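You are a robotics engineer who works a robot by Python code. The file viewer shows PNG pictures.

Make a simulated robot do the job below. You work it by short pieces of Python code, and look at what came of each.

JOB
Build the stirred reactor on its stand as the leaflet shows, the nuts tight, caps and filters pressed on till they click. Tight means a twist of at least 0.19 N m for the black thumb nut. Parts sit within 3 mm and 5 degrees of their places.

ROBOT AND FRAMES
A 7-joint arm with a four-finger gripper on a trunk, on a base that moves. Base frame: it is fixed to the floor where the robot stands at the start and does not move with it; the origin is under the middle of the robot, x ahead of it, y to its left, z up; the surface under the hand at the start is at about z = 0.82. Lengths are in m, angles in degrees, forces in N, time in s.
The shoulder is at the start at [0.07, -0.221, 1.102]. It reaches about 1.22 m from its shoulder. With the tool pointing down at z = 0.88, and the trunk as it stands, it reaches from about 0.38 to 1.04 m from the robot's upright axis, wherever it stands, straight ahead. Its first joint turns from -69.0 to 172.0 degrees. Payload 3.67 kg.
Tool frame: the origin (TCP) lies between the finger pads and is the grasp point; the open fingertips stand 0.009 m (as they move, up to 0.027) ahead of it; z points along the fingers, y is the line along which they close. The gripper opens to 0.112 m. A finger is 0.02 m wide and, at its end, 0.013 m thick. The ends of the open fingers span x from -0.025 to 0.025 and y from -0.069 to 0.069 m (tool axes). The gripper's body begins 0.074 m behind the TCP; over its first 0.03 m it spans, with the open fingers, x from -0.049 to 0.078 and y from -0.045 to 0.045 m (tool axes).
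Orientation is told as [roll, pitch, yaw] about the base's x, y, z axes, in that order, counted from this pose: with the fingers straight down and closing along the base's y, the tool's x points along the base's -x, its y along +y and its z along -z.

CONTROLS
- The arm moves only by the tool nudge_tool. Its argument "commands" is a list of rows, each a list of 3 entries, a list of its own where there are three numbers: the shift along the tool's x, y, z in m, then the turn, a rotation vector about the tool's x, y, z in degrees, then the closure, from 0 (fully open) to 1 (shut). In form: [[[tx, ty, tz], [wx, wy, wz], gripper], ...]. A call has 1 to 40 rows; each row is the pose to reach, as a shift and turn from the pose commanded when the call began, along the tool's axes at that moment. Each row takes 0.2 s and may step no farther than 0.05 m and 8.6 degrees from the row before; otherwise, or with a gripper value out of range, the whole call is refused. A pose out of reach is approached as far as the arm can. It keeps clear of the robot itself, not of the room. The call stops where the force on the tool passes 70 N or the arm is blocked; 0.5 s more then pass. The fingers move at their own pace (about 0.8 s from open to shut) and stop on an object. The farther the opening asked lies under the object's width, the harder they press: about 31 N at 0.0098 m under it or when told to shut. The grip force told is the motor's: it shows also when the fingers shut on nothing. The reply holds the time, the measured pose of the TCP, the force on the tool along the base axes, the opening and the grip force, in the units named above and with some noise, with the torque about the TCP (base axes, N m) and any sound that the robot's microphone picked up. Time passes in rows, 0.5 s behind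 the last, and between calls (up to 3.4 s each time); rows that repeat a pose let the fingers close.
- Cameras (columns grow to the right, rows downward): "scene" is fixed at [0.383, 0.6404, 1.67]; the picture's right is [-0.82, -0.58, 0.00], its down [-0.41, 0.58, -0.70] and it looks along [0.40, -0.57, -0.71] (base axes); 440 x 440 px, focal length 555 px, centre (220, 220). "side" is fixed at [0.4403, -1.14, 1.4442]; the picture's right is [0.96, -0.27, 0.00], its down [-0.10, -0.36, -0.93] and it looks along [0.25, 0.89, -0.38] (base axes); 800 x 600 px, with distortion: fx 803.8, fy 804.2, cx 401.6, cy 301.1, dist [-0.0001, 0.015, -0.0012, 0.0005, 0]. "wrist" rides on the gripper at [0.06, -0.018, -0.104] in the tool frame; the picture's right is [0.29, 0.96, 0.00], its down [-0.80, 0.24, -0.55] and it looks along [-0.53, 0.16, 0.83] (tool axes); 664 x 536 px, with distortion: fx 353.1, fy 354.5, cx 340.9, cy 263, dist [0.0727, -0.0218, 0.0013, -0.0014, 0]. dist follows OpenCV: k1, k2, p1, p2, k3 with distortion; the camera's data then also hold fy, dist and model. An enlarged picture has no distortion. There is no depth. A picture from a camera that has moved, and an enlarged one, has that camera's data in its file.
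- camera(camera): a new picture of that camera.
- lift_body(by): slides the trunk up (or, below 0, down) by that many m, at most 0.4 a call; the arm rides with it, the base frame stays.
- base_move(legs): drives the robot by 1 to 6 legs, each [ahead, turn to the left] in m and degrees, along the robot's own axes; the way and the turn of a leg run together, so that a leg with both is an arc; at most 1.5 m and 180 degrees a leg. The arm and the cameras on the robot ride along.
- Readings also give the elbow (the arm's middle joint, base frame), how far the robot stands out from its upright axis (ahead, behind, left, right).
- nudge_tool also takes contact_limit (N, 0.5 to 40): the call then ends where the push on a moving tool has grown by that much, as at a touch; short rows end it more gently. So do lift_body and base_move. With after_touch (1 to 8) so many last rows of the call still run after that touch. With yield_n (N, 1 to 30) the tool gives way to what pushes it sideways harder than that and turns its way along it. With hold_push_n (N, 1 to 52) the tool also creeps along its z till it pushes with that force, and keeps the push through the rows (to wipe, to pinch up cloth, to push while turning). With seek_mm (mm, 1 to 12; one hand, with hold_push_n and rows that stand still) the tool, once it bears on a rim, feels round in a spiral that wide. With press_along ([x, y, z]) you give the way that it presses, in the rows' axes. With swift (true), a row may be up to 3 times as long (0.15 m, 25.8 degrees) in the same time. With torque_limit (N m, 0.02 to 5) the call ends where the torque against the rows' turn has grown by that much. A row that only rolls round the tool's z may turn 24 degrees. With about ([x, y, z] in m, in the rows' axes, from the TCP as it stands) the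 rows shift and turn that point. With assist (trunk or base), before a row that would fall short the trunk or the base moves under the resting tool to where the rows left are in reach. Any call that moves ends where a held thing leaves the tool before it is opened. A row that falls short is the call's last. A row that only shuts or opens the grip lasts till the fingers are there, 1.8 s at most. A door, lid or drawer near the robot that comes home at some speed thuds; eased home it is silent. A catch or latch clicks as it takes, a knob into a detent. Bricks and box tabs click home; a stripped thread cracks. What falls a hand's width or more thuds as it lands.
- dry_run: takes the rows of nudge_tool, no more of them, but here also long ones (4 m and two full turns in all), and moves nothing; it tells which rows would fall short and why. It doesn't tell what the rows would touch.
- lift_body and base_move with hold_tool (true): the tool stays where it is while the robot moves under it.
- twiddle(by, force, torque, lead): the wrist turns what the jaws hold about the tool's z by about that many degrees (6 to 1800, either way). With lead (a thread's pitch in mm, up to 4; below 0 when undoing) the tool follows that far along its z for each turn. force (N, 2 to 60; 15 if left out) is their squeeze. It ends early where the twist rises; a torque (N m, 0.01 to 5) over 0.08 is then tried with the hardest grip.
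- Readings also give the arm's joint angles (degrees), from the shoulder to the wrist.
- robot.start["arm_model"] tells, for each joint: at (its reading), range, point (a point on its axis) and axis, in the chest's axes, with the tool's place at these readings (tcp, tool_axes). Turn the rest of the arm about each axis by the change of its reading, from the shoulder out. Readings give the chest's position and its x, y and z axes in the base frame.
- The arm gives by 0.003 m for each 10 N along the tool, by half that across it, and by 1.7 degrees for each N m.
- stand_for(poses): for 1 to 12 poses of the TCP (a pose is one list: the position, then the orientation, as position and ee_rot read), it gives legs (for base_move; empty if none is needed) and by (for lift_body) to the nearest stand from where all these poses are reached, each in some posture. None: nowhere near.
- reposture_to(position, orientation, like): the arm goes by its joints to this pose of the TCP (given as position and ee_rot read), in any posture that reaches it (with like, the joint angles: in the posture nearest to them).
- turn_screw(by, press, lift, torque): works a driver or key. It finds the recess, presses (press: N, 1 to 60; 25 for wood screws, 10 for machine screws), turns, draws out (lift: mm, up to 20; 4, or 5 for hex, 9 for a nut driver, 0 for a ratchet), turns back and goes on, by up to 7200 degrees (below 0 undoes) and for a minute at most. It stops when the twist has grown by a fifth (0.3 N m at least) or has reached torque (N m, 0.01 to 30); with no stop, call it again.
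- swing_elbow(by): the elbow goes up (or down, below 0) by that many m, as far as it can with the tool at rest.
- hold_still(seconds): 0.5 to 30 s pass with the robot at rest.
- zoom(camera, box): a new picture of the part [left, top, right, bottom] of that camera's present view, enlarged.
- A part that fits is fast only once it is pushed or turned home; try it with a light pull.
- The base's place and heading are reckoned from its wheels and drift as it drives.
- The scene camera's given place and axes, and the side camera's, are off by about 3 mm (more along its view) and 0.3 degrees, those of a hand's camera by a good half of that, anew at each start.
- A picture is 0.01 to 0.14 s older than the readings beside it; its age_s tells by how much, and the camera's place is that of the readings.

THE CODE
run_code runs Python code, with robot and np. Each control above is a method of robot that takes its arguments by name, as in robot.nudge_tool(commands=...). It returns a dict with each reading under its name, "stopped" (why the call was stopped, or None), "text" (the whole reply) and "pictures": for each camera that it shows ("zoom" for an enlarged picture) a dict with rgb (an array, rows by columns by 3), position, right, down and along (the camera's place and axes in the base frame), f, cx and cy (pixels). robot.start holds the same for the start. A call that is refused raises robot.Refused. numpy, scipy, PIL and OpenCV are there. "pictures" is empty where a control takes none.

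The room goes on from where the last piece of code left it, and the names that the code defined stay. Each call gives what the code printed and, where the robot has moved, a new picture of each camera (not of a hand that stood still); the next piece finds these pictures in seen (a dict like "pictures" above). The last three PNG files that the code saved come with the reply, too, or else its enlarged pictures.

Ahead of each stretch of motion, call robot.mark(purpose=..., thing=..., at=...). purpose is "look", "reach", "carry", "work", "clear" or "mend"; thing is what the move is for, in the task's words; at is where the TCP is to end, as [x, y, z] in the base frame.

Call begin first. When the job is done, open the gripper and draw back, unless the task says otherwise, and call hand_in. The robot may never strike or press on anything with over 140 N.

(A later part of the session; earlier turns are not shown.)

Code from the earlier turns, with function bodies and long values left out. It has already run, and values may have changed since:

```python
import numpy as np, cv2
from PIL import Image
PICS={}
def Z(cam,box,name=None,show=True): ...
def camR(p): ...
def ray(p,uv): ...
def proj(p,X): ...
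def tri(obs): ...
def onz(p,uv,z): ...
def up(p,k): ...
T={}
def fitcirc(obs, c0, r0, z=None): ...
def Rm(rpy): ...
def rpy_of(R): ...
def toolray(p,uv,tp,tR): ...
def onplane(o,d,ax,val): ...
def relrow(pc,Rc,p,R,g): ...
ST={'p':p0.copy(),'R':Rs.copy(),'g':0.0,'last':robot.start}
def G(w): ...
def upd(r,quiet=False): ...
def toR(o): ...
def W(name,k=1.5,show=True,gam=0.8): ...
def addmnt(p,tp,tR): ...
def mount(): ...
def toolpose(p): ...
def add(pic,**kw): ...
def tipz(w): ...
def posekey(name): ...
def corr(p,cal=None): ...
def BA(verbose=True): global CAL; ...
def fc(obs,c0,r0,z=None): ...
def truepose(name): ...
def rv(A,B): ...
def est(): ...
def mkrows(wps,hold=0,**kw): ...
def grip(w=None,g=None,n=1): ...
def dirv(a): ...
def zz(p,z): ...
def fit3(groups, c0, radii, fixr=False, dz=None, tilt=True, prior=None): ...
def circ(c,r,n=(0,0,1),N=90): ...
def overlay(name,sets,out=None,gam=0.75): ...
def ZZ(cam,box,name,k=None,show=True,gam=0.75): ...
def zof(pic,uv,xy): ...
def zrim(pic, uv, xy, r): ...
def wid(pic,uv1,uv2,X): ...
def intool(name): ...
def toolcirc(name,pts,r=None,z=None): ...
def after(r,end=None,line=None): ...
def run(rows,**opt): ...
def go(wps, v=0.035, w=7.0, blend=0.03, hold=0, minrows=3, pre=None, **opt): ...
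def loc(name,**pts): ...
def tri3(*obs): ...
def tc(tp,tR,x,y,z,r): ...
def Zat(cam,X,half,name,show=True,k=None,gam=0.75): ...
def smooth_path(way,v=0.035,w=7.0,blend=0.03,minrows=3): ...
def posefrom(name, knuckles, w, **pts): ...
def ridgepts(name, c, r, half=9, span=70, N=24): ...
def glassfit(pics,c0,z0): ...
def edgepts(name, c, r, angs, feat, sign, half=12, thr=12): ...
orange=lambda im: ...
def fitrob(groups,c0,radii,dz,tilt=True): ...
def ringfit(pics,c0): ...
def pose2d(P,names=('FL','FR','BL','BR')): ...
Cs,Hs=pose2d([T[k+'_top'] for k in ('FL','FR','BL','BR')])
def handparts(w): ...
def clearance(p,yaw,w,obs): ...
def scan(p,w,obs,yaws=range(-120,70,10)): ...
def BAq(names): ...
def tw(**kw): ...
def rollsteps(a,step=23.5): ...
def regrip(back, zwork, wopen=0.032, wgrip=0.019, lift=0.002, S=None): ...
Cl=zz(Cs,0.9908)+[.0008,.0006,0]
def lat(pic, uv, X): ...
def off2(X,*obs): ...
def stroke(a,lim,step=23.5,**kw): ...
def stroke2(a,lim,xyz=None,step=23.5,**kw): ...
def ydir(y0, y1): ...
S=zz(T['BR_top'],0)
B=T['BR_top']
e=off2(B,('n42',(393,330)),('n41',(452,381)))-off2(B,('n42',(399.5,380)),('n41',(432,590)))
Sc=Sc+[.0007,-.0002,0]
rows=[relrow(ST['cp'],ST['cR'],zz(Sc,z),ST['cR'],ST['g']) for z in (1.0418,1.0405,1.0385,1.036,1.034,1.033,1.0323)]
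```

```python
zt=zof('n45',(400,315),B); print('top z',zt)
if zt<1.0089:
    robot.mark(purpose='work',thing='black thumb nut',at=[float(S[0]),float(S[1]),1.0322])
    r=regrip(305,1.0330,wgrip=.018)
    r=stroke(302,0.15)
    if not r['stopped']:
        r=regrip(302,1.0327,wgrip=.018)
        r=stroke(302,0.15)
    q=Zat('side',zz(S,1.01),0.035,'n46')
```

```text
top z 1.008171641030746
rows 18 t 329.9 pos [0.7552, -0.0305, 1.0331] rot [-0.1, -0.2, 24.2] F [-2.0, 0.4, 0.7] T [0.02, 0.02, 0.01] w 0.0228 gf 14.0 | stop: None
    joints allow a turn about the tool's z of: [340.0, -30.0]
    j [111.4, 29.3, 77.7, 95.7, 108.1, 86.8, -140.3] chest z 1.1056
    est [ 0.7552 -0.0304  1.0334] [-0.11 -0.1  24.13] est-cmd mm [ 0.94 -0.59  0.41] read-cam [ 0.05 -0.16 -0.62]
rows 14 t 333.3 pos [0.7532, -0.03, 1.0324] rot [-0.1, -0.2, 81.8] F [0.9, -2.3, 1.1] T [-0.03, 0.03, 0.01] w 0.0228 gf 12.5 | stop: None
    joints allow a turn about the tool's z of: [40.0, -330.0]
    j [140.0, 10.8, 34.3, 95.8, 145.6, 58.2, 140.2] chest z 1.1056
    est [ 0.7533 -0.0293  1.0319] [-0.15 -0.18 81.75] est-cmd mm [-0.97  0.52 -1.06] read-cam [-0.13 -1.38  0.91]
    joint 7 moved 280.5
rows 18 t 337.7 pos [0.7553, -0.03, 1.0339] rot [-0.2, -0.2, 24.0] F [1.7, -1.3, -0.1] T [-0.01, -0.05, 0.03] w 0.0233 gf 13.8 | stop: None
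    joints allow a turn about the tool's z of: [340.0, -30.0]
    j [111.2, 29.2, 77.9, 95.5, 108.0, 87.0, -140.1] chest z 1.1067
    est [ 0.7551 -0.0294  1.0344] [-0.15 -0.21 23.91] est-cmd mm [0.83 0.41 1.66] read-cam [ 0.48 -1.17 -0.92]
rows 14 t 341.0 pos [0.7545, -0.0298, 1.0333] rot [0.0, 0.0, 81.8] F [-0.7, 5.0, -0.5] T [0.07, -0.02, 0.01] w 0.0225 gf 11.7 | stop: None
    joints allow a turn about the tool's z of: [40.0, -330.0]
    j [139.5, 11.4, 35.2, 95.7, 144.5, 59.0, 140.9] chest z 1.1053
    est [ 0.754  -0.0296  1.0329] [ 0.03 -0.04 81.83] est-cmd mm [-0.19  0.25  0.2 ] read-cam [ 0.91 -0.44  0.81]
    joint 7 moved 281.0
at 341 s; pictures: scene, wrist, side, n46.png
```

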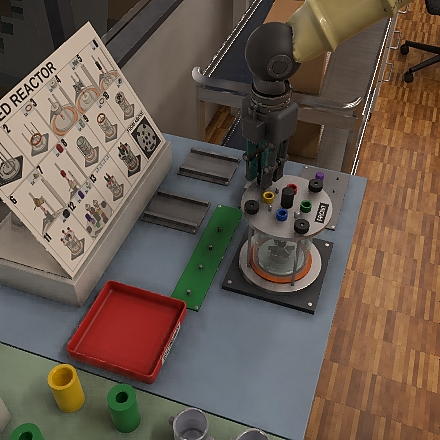

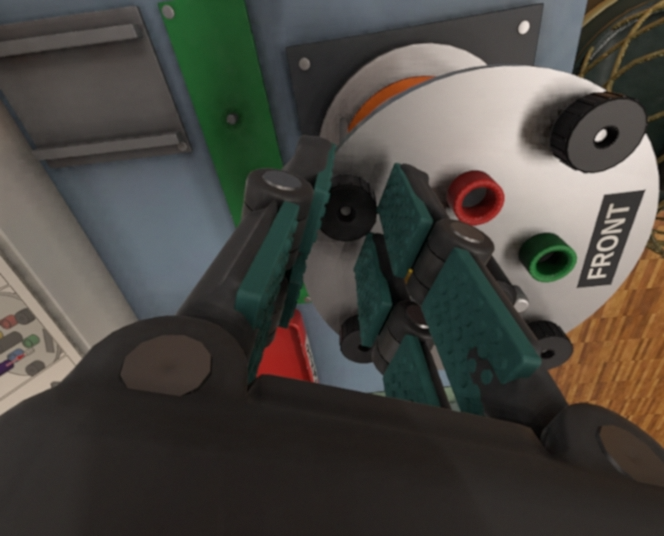

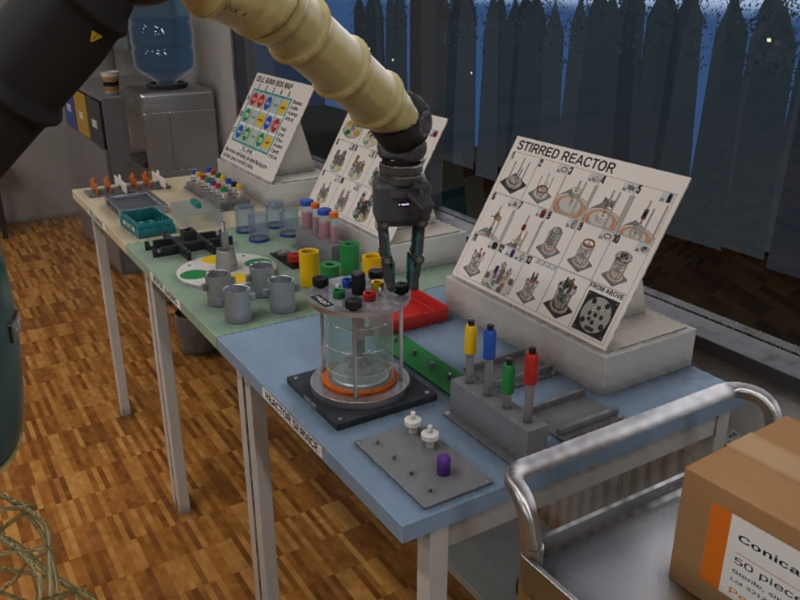

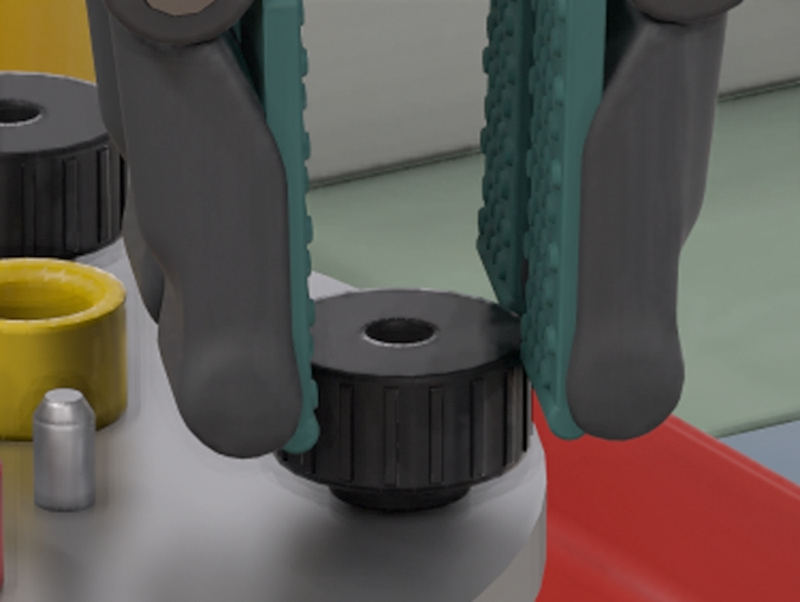

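```python
print('top z',zof('n46',(400,331),B))
ST['cp']=ST['cp']+np.array([.0003,0,.0009])
robot.mark(purpose='work',thing='black thumb nut',at=[float(S[0]),float(S[1]),1.0318])
r=regrip(290,1.0319,wgrip=.012,S=S+[-.0002,-.0002,0])
q=ZZ('wrist',[280,150,420,280],'n47',show=False)
r=stroke(290,0.28,step=9)
q=Zat('side',zz(Cs,0.98),0.1,'n48',show=False)
overlay('n48',[circ(Cl,0.080,N=120)],'t_o1')
q=ZZ('wrist',[280,150,420,280],'n49',show=False)
Image.fromarray((255*(np.hstack([PICS['n47']['rgb'][100:620,260:720],PICS['n49']['rgb'][100:620,260:720]])/255.)**.6).astype(np.uint8)).save('t_o2.png')
```

```text
top z 1.006514777997797
rows 18 t 345.9 pos [0.7541, -0.0296, 1.0335] rot [0.1, 0.2, 12.3] F [-0.2, 1.6, -0.1] T [0.05, 0.02, 0.0] w 0.0231 gf 31.1 | stop: None
    joints allow a turn about the tool's z of: [330.0, -40.0]
    j [111.6, 29.3, 77.3, 95.7, 108.6, 86.7, -128.4] chest z 1.1053
    est [ 0.7535 -0.0299  1.033 ] [-0.12  0.3  12.19] est-cmd mm [-0.77 -0.1   1.1 ] read-cam [1.29 0.65 1.  ]
rows 34 t 352.0 pos [0.755, -0.0299, 1.0314] rot [0.1, -0.1, 162.1] F [-1.6, 1.9, -0.6] T [-0.14, 0.03, -0.16] w 0.0221 gf 28.3 | stop: stopped in row 25: the torque grew by the amount asked; the commanded pose is now the measured one
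    joints allow a turn about the tool's z of: [120.0, -250.0] / stopped in row 25: the torque grew by the amount asked; the commanded pose is now the measured one
    j [130.1, 21.0, 50.6, 95.6, 127.7, 68.7, 72.0] chest z 1.1064
    est [ 0.754  -0.0299  1.0313] [  0.08  -0.07 162.  ] est-cmd mm [-0.19 -0.06 -0.57] read-cam [ 1.92 -0.03  0.14]
    joint 7 moved 200.4
at 352 s; pictures: scene, wrist, side, t_o1.png, t_o2.png
```

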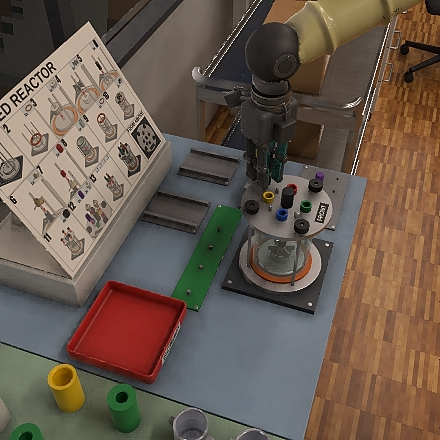

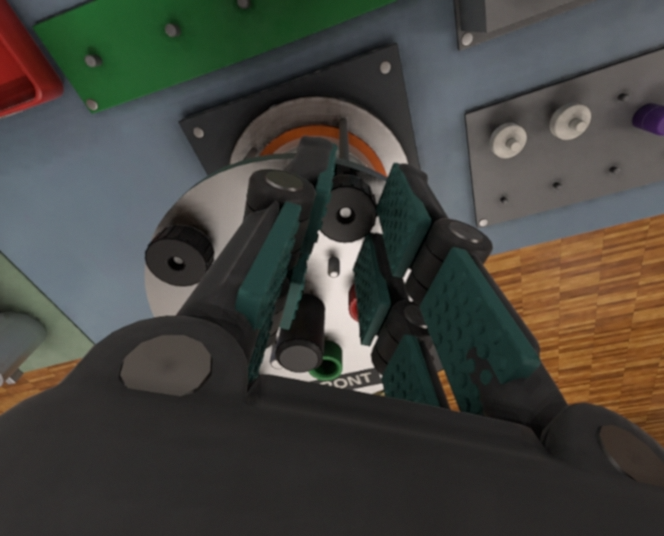

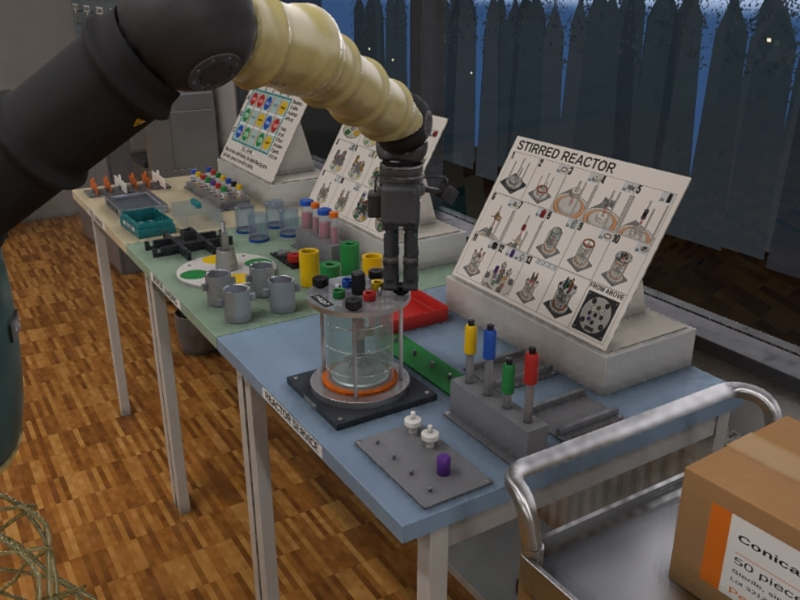

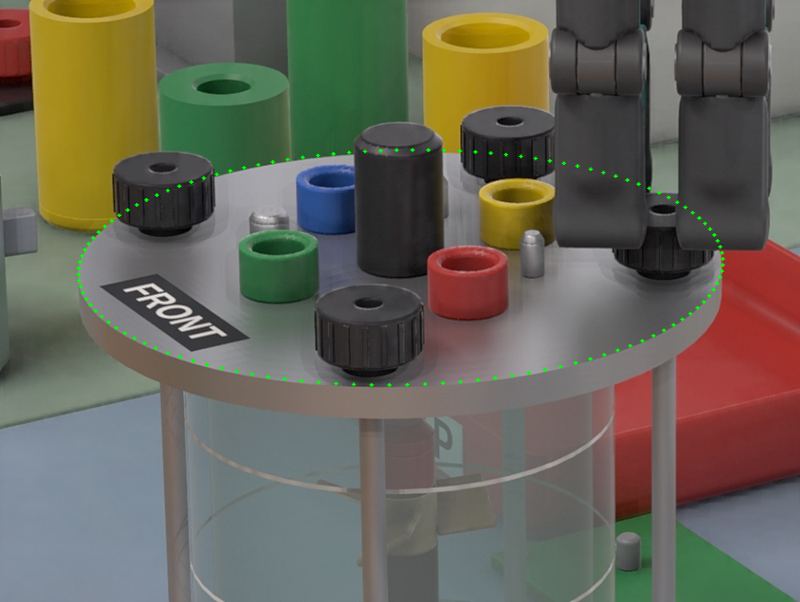

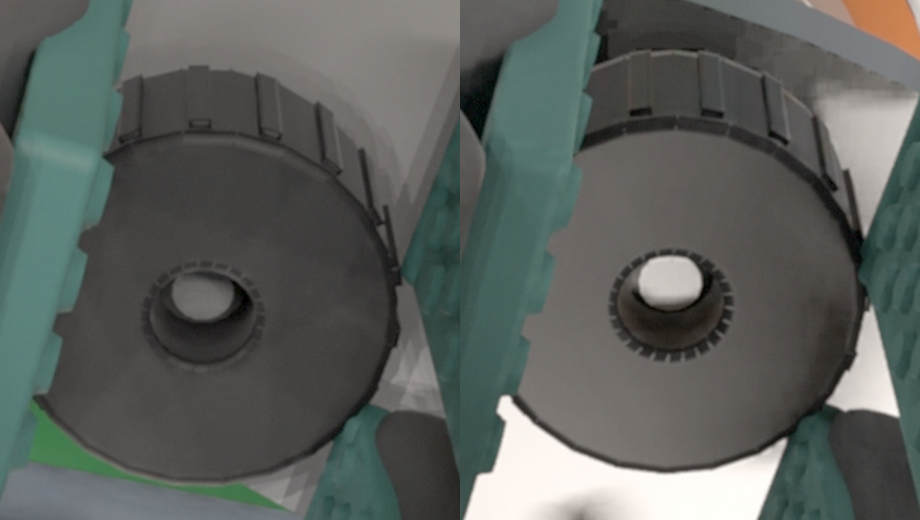

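```python
def hop(xy,yaw,z=1.0320,zup=1.058):
    p=ST['cp'].copy(); y0=rpy_of(ST['cR'])[2]; y1=ydir(y0-20,yaw); P=zz(xy,z)
    wps=[(zz(p,1.042),y0,G(.033)),(zz(p+.2*(P-p),zup),y0+.15*(y1-y0),None),(zz(p+.85*(P-p),zup),y0+.85*(y1-y0),None),(zz(P,1.044),y1,None),(P+[0,0,.004],y1,None),(P,y1,None)]
    return go(wps,v=0.025,w=8.2,blend=0.012,pre=0.033)
S=zz(T['FR_top'],0)+[.0002,0,0]; B=T['FR_top']
robot.mark(purpose='reach',thing='black thumb nut',at=[float(S[0]),float(S[1]),1.032])
r=hop(S,-100)
q=ZZ('wrist',[280,150,420,280],'n50')
```

```text
rows 19 t 356.2 pos [0.6711, -0.0724, 1.033] rot [0.0, -0.2, -99.4] F [0.5, -0.6, 0.7] T [-0.01, -0.02, 0.01] w 0.0331 gf 0.1 | stop: None
    joints allow a turn about the tool's z of: [220.0, -160.0]
    j [124.5, 34.3, 64.2, 109.6, 115.3, 77.3, -14.7] chest z 1.1064
    est [ 0.671  -0.0722  1.0321] [ -0.06  -0.1  -99.49] est-cmd mm [ 0.37 -1.13  0.12] read-cam [ 0.12 -0.49  1.76]
at 356 s; pictures: scene, wrist, side, n50.png
```

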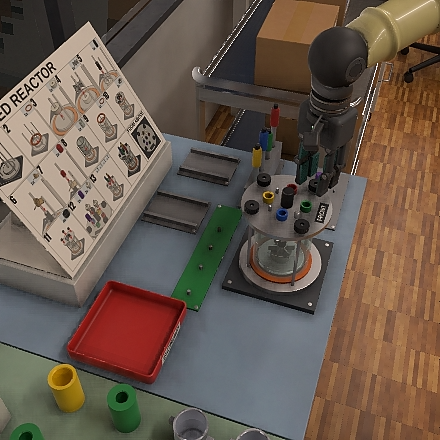

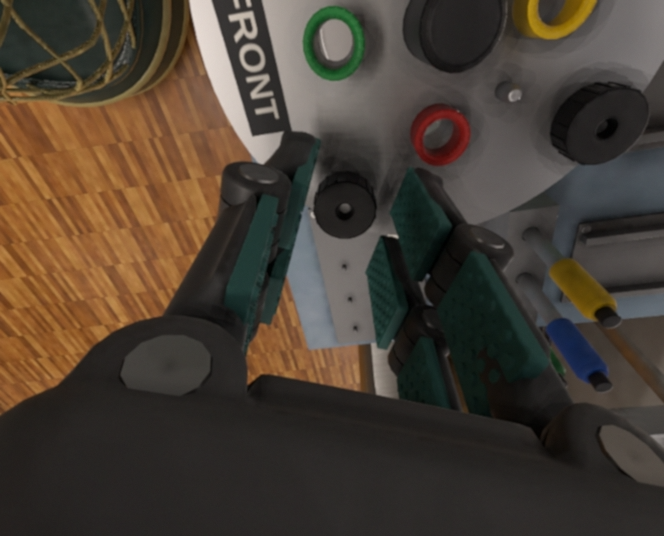

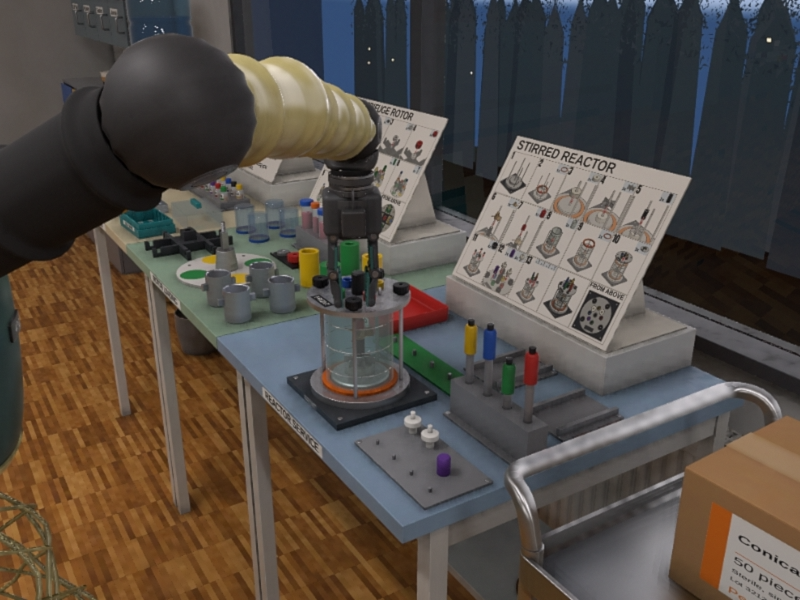

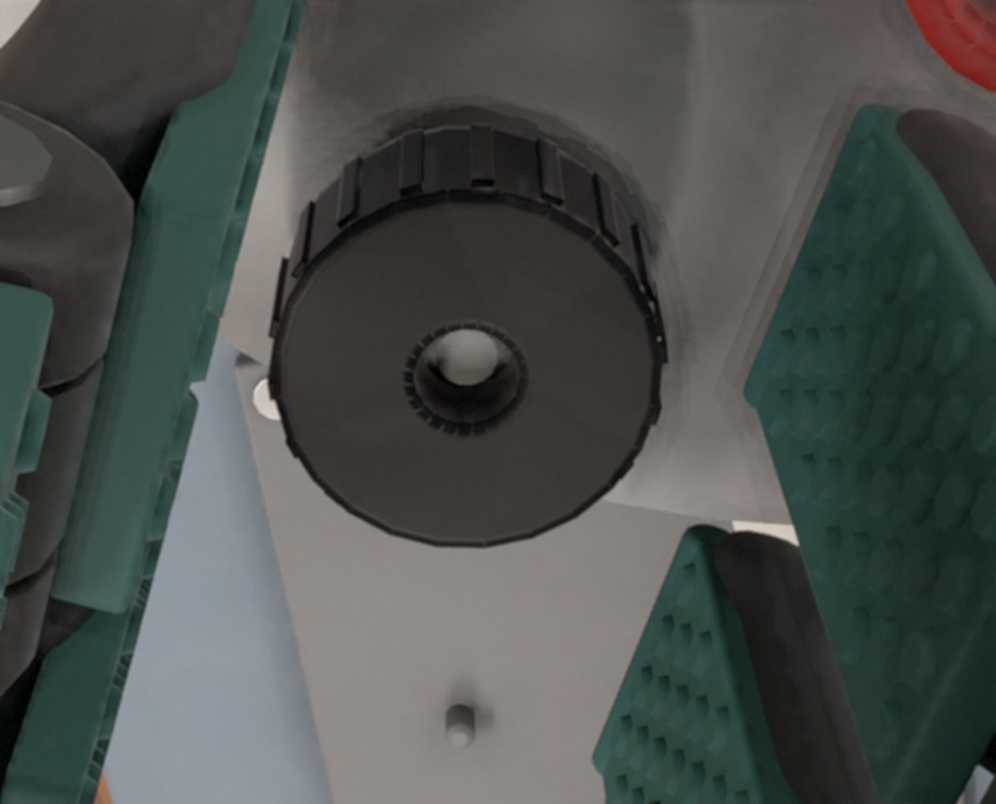

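```python
nt=onz(intool('n50'),(466,379),ST['ep'][2]-1.0061); print('nut in tool',nt)
def tighten(nt,dz=0.0,a=60,step=2.5,lim=0.28,tag='x'):
    sh=[float(nt[0]*.85),float(nt[1]*.85),float(dz)]
    r=run([[sh,[0,0,0],ST['g']],[sh,[0,0,0],G(.012)]])
    y0=r['ee_rot'][2]
    q=ZZ('wrist',[280,150,420,280],tag+'a',show=False)
    r=stroke(a,lim,step=step)
    print('turned',round((y0-r['ee_rot'][2]+180)%360-180,1))
    q=ZZ('wrist',[280,150,420,280],tag+'b',show=False)
    Image.fromarray((255*(np.hstack([PICS[tag+'a']['rgb'][100:620,260:720],PICS[tag+'b']['rgb'][100:620,260:720]])/255.)**.6).astype(np.uint8)).save('t_o2.png')
    return r
robot.mark(purpose='work',thing='black thumb nut',at=[float(S[0]),float(S[1]),1.0316])
r=tighten(nt,dz=.0006,a=90,step=3,tag='fr')
q=Zat('side',zz(Cs,0.98),0.1,'n51',show=False)
overlay('n51',[circ(Cl,0.080,N=120)],'t_o1')
```

```text
nut in tool [ 0.0012 -0.0004  0.026 ]
rows 2 t 356.9 pos [0.6715, -0.0715, 1.0312] rot [0.0, -0.2, -99.5] F [-0.7, -0.9, 0.5] T [-0.02, 0.01, -0.04] w 0.0224 gf 29.0 | stop: None
    joints allow a turn about the tool's z of: [220.0, -160.0]
    j [124.4, 34.2, 64.2, 109.6, 115.2, 77.2, -14.5] chest z 1.1064
    est [ 0.6712 -0.0714  1.0311] [ -0.01  -0.31 -99.48] est-cmd mm [ 0.66 -1.41 -0.3 ] read-cam [ 0.67 -0.2   0.21]
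rows 31 t 357.8 pos [0.6716, -0.0716, 1.0312] rot [0.0, -0.3, -100.5] F [0.2, -0.4, 1.1] T [-0.01, 0.07, -0.1] w 0.0219 gf 28.9 | stop: stopped in row 3: the torque grew by the amount asked; the commanded pose is now the measured one
    joints allow a turn about the tool's z of: [220.0, -160.0] / stopped in row 3: the torque grew by the amount asked; the commanded pose is now the measured one
    j [124.6, 34.2, 64.0, 109.6, 115.4, 77.1, -13.6] chest z 1.1065
    est [ 0.6708 -0.0719  1.0318] [  -0.12   -0.24 -100.47] est-cmd mm [ 0.27 -1.89  0.39] read-cam [ 1.64  0.57 -1.19]
    joint 7 moved 0.9
turned 1.0
at 358 s; pictures: scene, wrist, side, t_o2.png, t_o1.png
```

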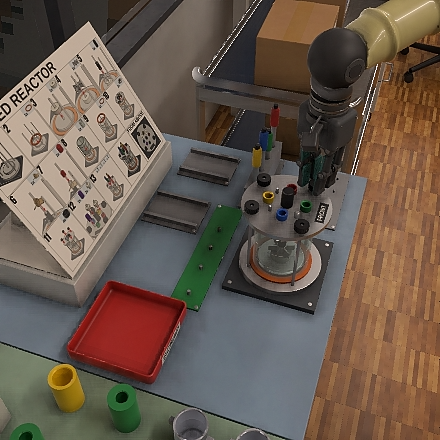

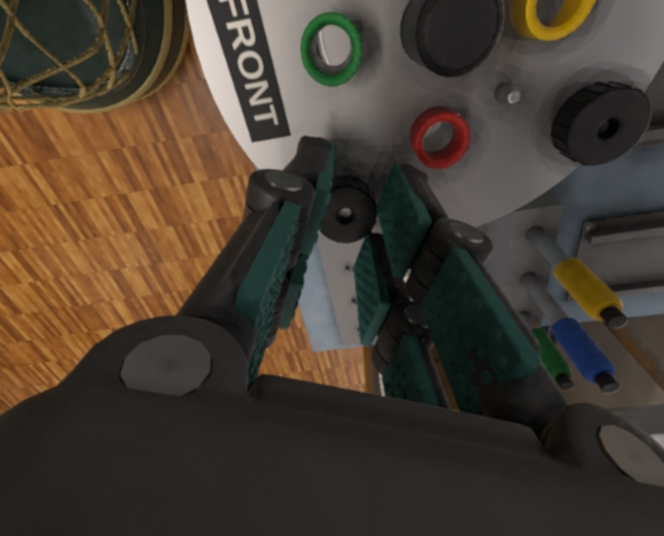

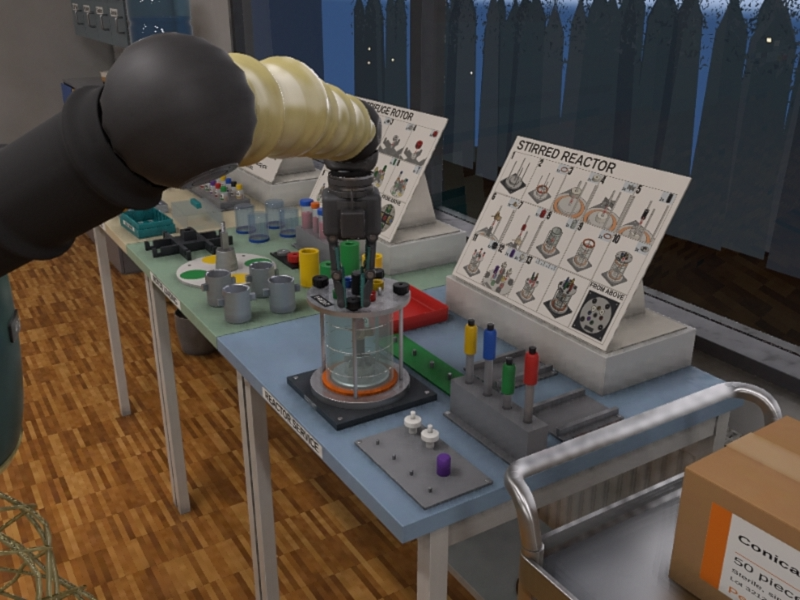

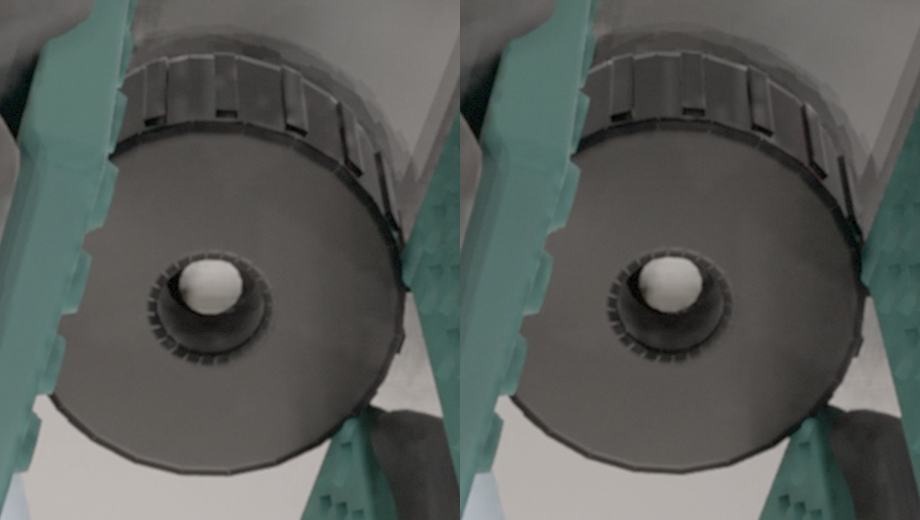

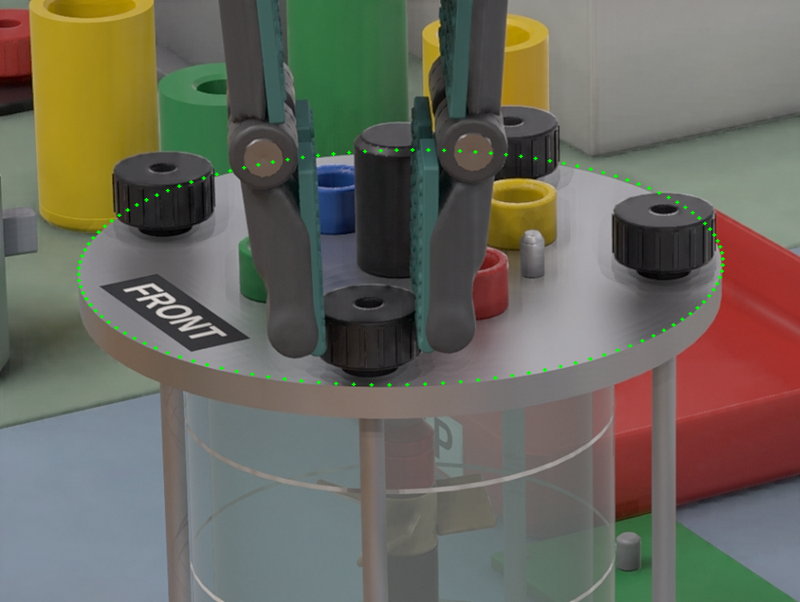

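```python
ST['cp']=ST['cp']+np.array([.0002,.0002,-.0004])
S=zz(T['BL_top'],0); B=T['BL_top']
robot.mark(purpose='reach',thing='black thumb nut',at=[float(S[0]),float(S[1]),1.0316])
r=hop(S,-62,z=1.0318,zup=1.064)
q=ZZ('wrist',[280,150,420,280],'n52')
```

```text
rows 13 t 361.1 pos [0.7346, 0.0448, 1.0331] rot [0.1, -0.2, -61.8] F [0.3, 0.0, 0.4] T [-0.02, -0.01, -0.04] w 0.0332 gf 0.0 | stop: None
    joints allow a turn about the tool's z of: [250.0, -120.0]
    j [117.0, 21.7, 71.0, 95.1, 114.3, 80.3, -50.9] chest z 1.1064
    est [0.7346 0.0442 1.0328] [  0.07  -0.2  -61.9 ] est-cmd mm [1.21 1.53 1.  ] read-cam [-0.02  1.29  0.61]
at 361 s; pictures: scene, wrist, side, n52.png
```

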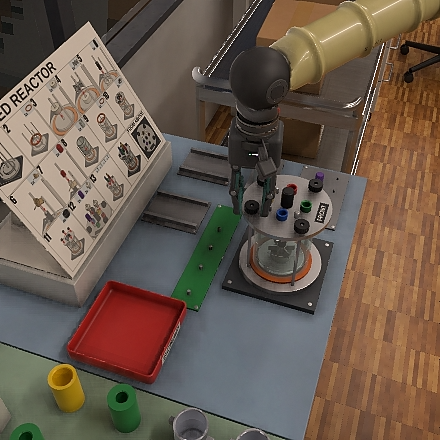

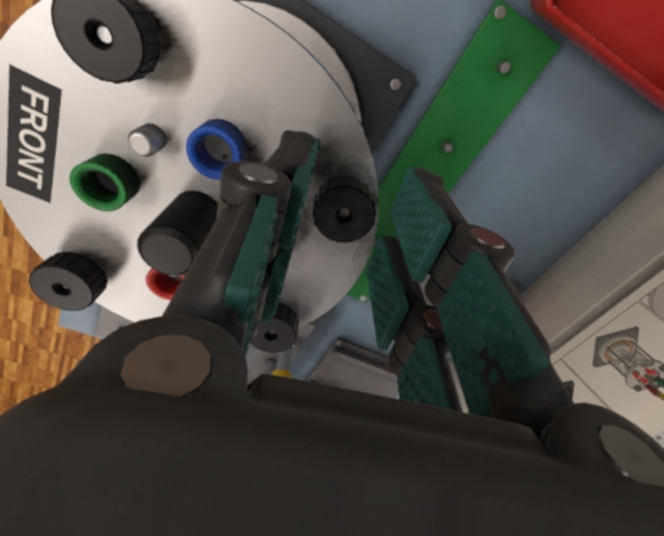

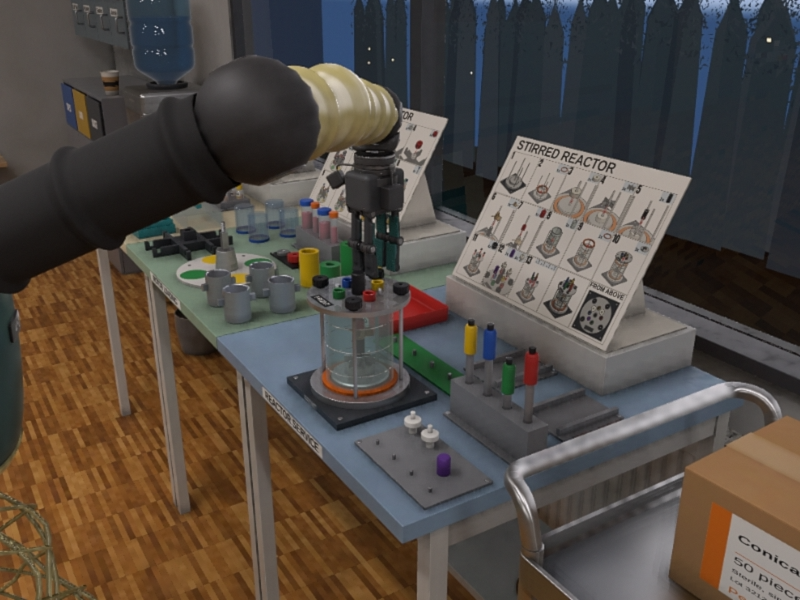

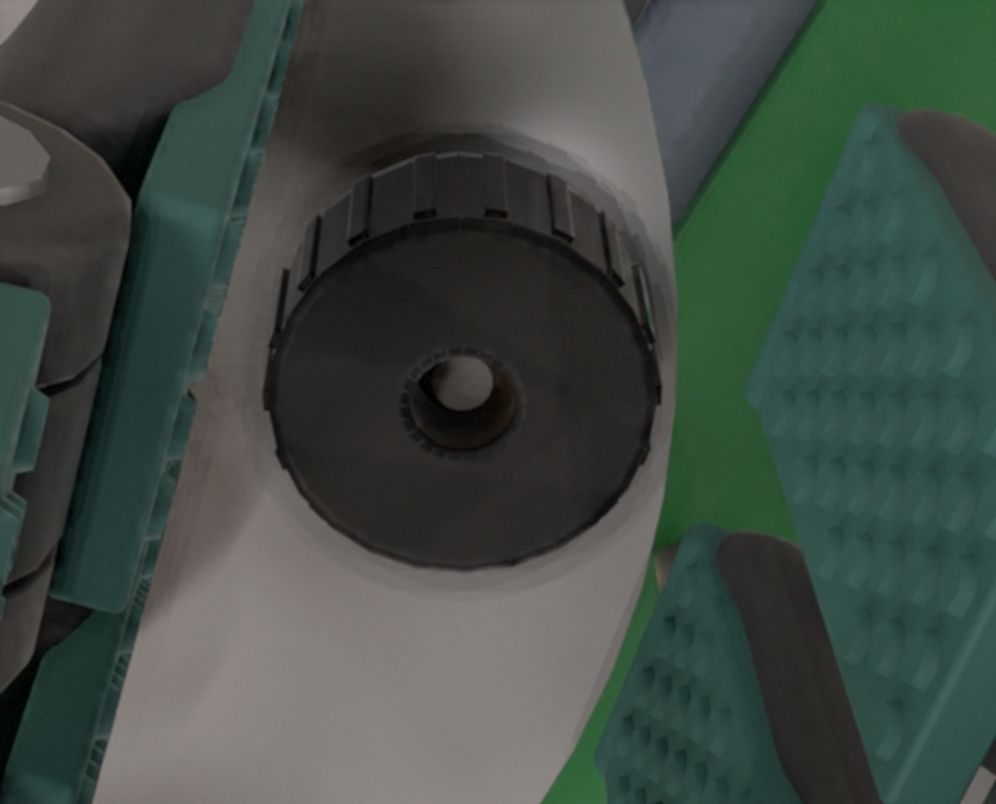

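```python
nt=onz(intool('n52'),(463,403),ST['ep'][2]-1.0062); print('nut in tool',nt)
robot.mark(purpose='work',thing='black thumb nut',at=[float(S[0]),float(S[1]),1.0316])
r=tighten(nt,dz=.0012,a=45,step=1.2,lim=0.29,tag='bl')
```

```text
nut in tool [-0.0008 -0.      0.0266]
rows 2 t 361.8 pos [0.734, 0.0417, 1.0314] rot [0.1, -0.1, -61.8] F [0.2, -2.2, 0.4] T [-0.01, 0.0, 0.01] w 0.0219 gf 27.4 | stop: None
    joints allow a turn about the tool's z of: [250.0, -120.0]
    j [116.9, 21.7, 70.9, 95.2, 114.3, 80.3, -50.9] chest z 1.1065
    est [0.7333 0.0426 1.0313] [  0.1   -0.26 -61.92] est-cmd mm [-0.44  0.59  0.74] read-cam [ 1.49 -1.84  0.12]
rows 39 t 367.6 pos [0.734, 0.0418, 1.0314] rot [0.0, -0.4, -76.7] F [2.6, -1.3, 0.8] T [-0.02, -0.01, -0.12] w 0.0219 gf 27.1 | stop: stopped in row 15: the torque grew by the amount asked; the commanded pose is now the measured one
    joints allow a turn about the tool's z of: [240.0, -140.0] / stopped in row 15: the torque grew by the amount asked; the commanded pose is now the measured one
    j [118.3, 21.1, 69.0, 95.2, 115.5, 79.0, -36.7] chest z 1.1064
    est [0.7336 0.0423 1.0313] [  0.09  -0.36 -76.74] est-cmd mm [-0.13  0.31  0.69] read-cam [ 0.88 -1.07  0.22]
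    joint 7 moved 14.2
turned 14.9
at 368 s; pictures: scene, wrist, side, t_o2.png
```

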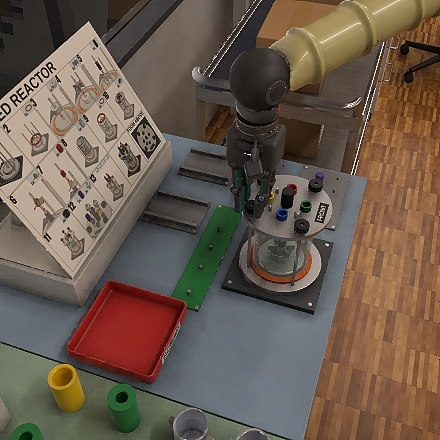

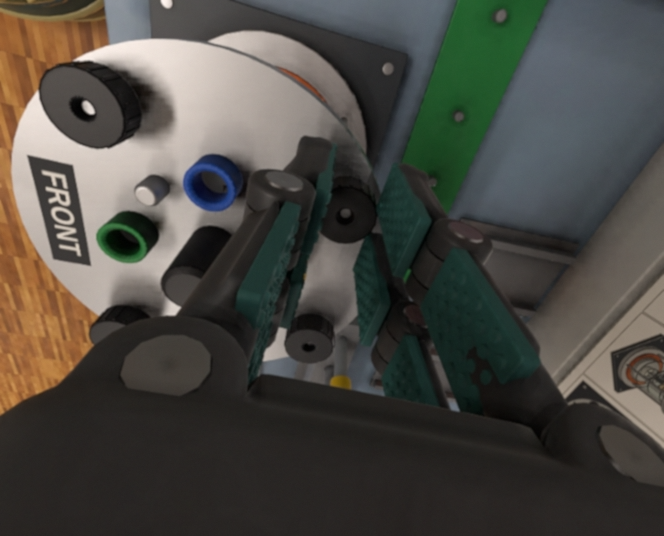

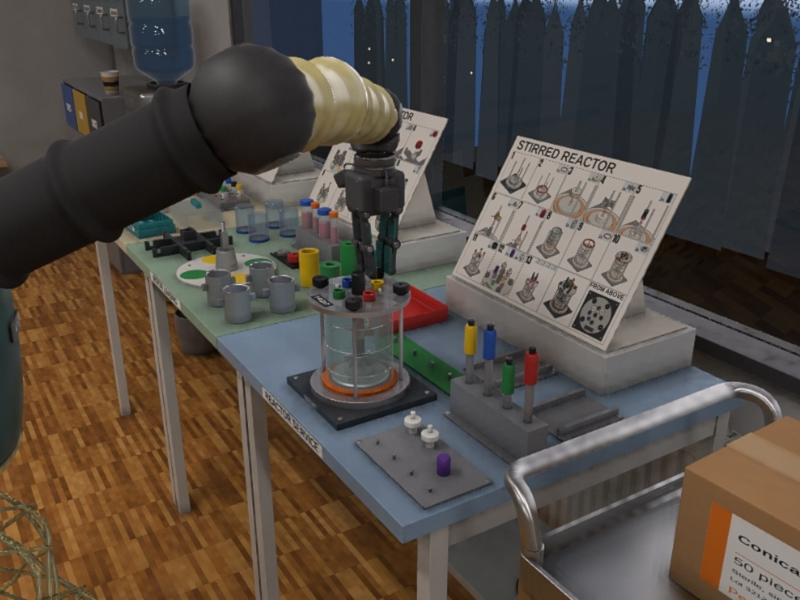

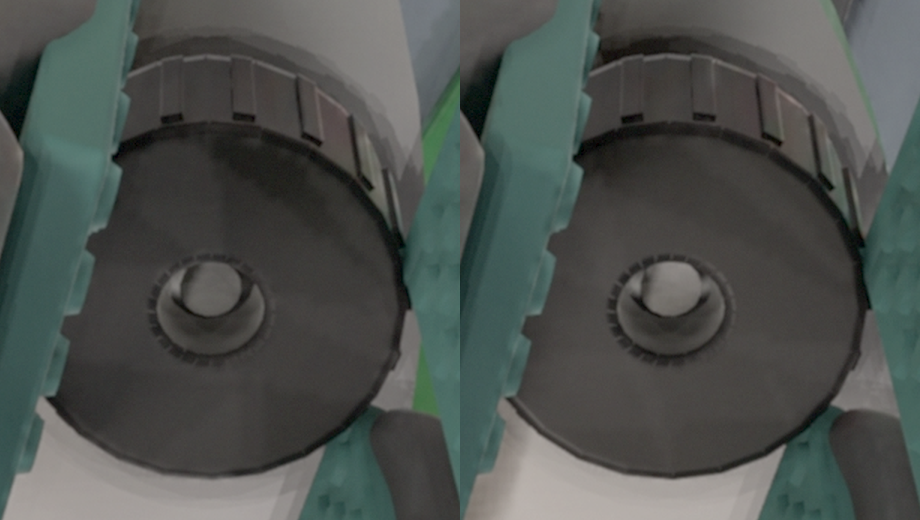

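```python
S=zz(T['FL_top'],0); B=T['FL_top']
robot.mark(purpose='reach',thing='black thumb nut',at=[float(S[0]),float(S[1]),1.0316])
r=hop(S,-62,z=1.0315,zup=1.058)
q=ZZ('wrist',[280,150,420,280],'n53')
```

```text
rows 11 t 370.7 pos [0.6411, 0.0324, 1.0319] rot [-0.1, 0.1, -61.8] F [0.0, 0.2, -0.1] T [-0.06, 0.0, -0.05] w 0.0332 gf 0.0 | stop: None
    joints allow a turn about the tool's z of: [250.0, -130.0]
    j [120.2, 25.8, 71.4, 108.7, 114.7, 78.0, -42.4] chest z 1.1064
    est [0.6405 0.0326 1.0322] [ -0.21   0.04 -61.89] est-cmd mm [-0.08 -0.06  0.68] read-cam [ 1.29 -0.45 -0.57]
at 371 s; pictures: scene, wrist, side, n53.png
```

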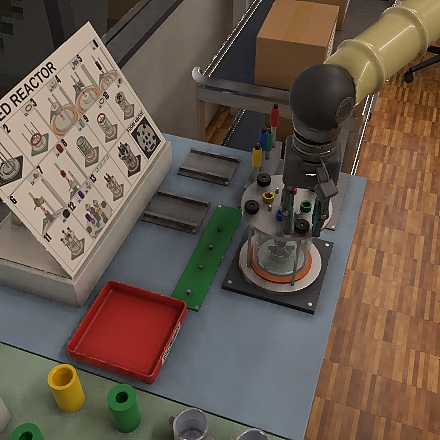

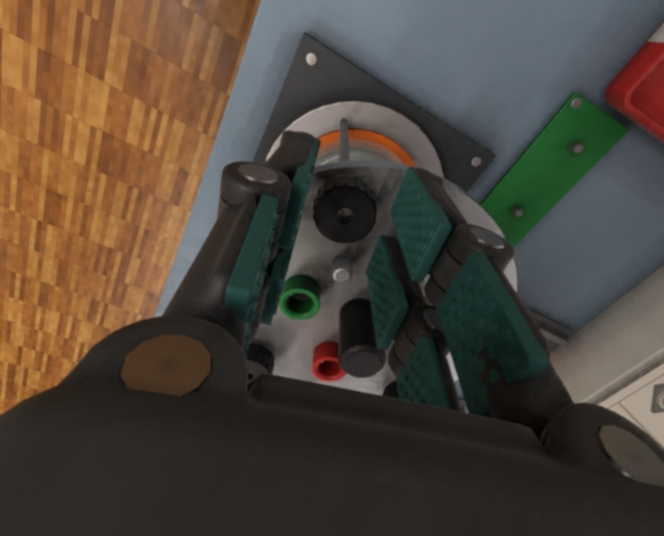

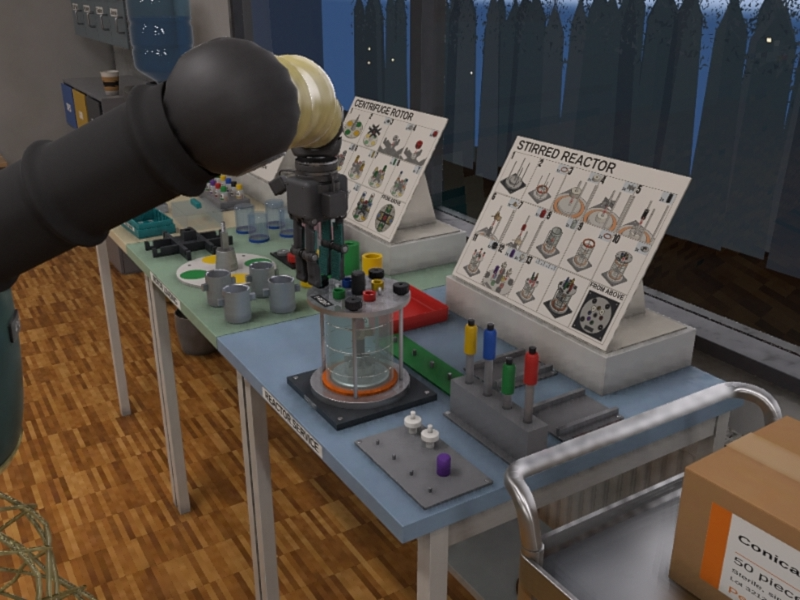

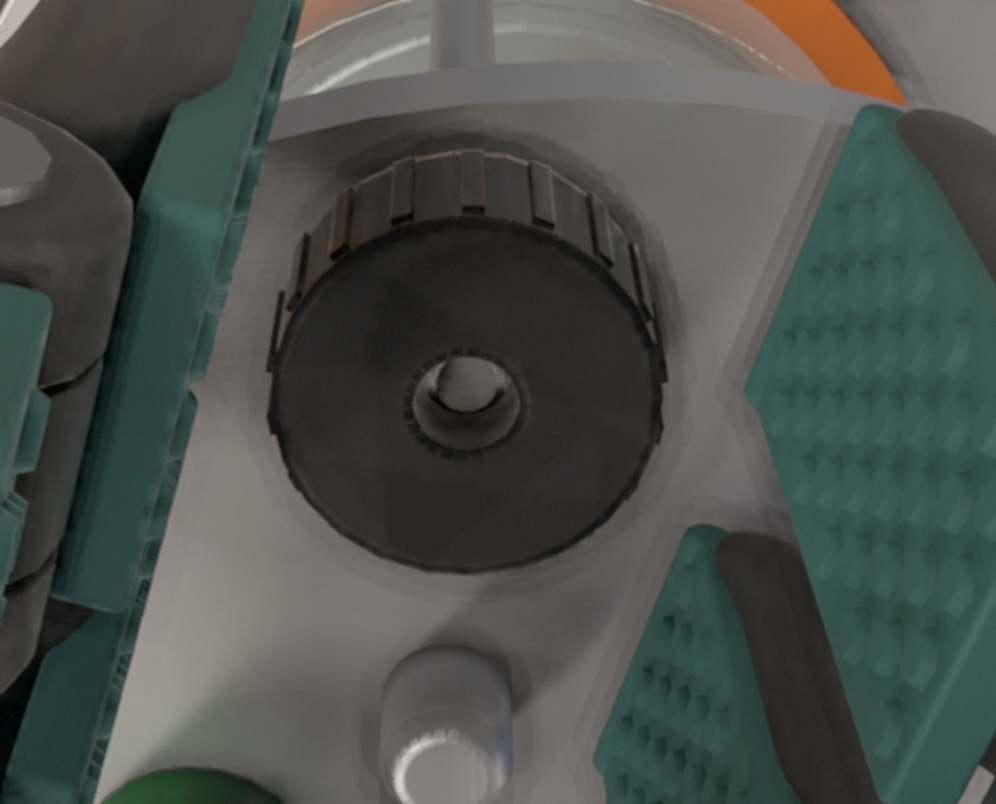

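```python
nt=onz(intool('n53'),(467,404),ST['ep'][2]-1.0062); print('nut in tool',nt)
robot.mark(purpose='work',thing='black thumb nut',at=[float(S[0]),float(S[1]),1.0316])
r=tighten(nt,dz=.0007,a=45,step=1.2,lim=0.29,tag='fl')
```

```text
nut in tool [-0.0005  0.0001  0.026 ]
rows 2 t 371.4 pos [0.6406, 0.0328, 1.0314] rot [0.0, 0.1, -61.8] F [0.0, -0.5, 1.2] T [-0.02, -0.03, 0.02] w 0.0227 gf 29.6 | stop: None
    joints allow a turn about the tool's z of: [250.0, -130.0]
    j [120.2, 25.8, 71.4, 108.8, 114.6, 77.9, -42.3] chest z 1.1065
    est [0.6399 0.0333 1.0311] [ -0.06   0.02 -61.82] est-cmd mm [-0.94  0.91  0.26] read-cam [ 1.47 -1.    0.67]
rows 39 t 373.0 pos [0.6407, 0.0326, 1.0314] rot [-0.2, -0.1, -64.0] F [-0.1, 1.2, 0.4] T [-0.02, -0.02, -0.12] w 0.0224 gf 28.8 | stop: stopped in row 4: the torque grew by the amount asked; the commanded pose is now the measured one
    joints allow a turn about the tool's z of: [250.0, -130.0] / stopped in row 4: the torque grew by the amount asked; the commanded pose is now the measured one
    j [120.4, 25.7, 71.1, 108.9, 114.8, 77.6, -40.1] chest z 1.1064
    est [0.6409 0.033  1.0313] [ -0.02   0.08 -64.04] est-cmd mm [0.09 0.57 0.54] read-cam [-0.39 -0.73  0.12]
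    joint 7 moved 2.2
turned 2.2
at 373 s; pictures: scene, wrist, side, t_o2.png
```

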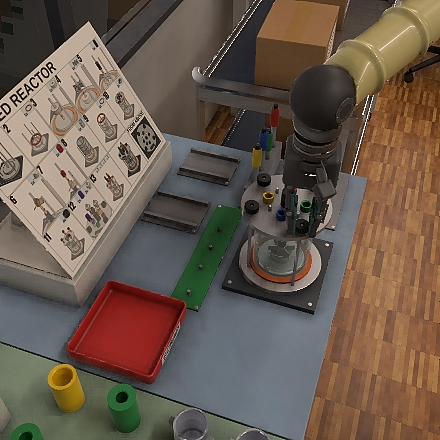

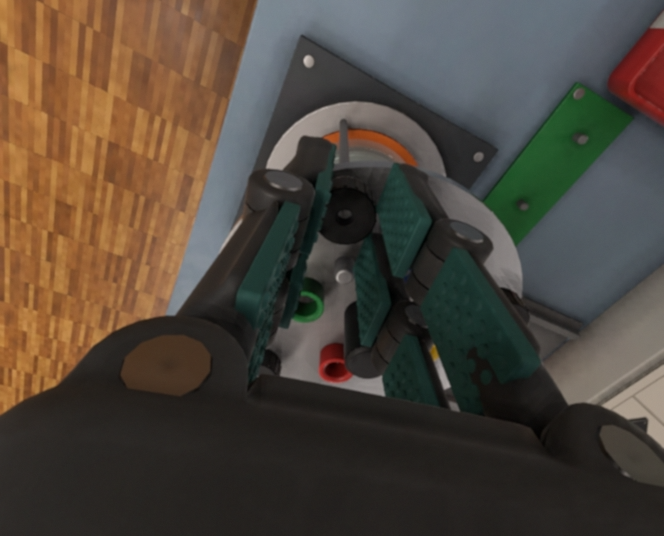

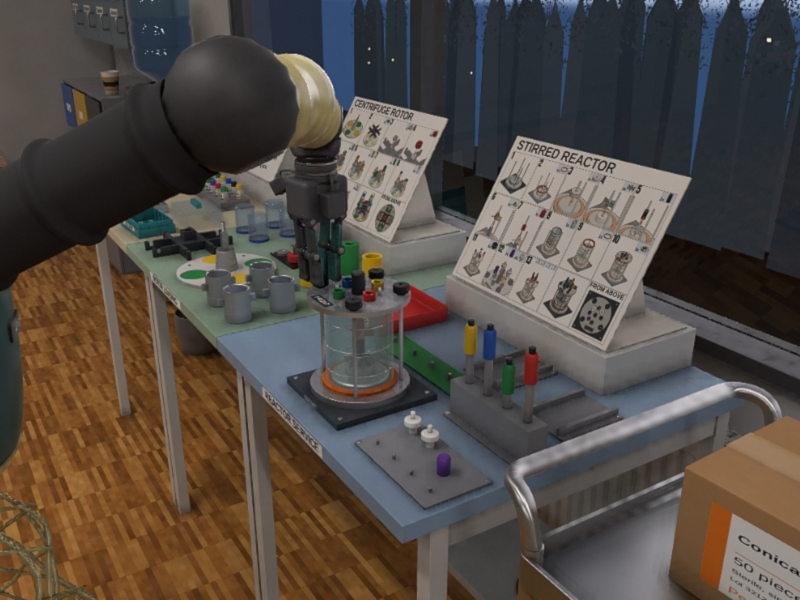

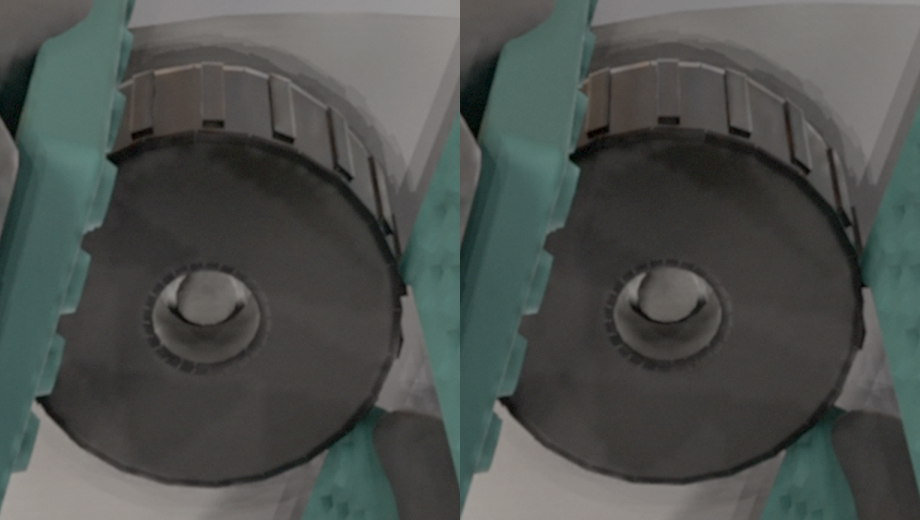

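```python
S=zz(T['BR_top'],0)+[-.0003,-.0002,0]; B=T['BR_top']
robot.mark(purpose='reach',thing='black thumb nut',at=[float(S[0]),float(S[1]),1.0316])
r=hop(S,-50,z=1.0315,zup=1.064)
q=ZZ('wrist',[280,150,420,280],'n54')
```

```text
rows 13 t 376.1 pos [0.7542, -0.0287, 1.0308] rot [-0.1, 0.2, -49.9] F [0.0, 0.0, 0.3] T [-0.01, -0.03, 0.02] w 0.0334 gf 0.0 | stop: None
    joints allow a turn about the tool's z of: [270.0, -100.0]
    j [115.9, 28.0, 71.0, 95.7, 112.4, 82.2, -67.9] chest z 1.1064
    est [ 0.754  -0.0284  1.0305] [ -0.22   0.18 -49.86] est-cmd mm [-0.17  1.43 -0.99] read-cam [ 0.47 -0.6   0.58]
at 376 s; pictures: scene, wrist, side, n54.png
```

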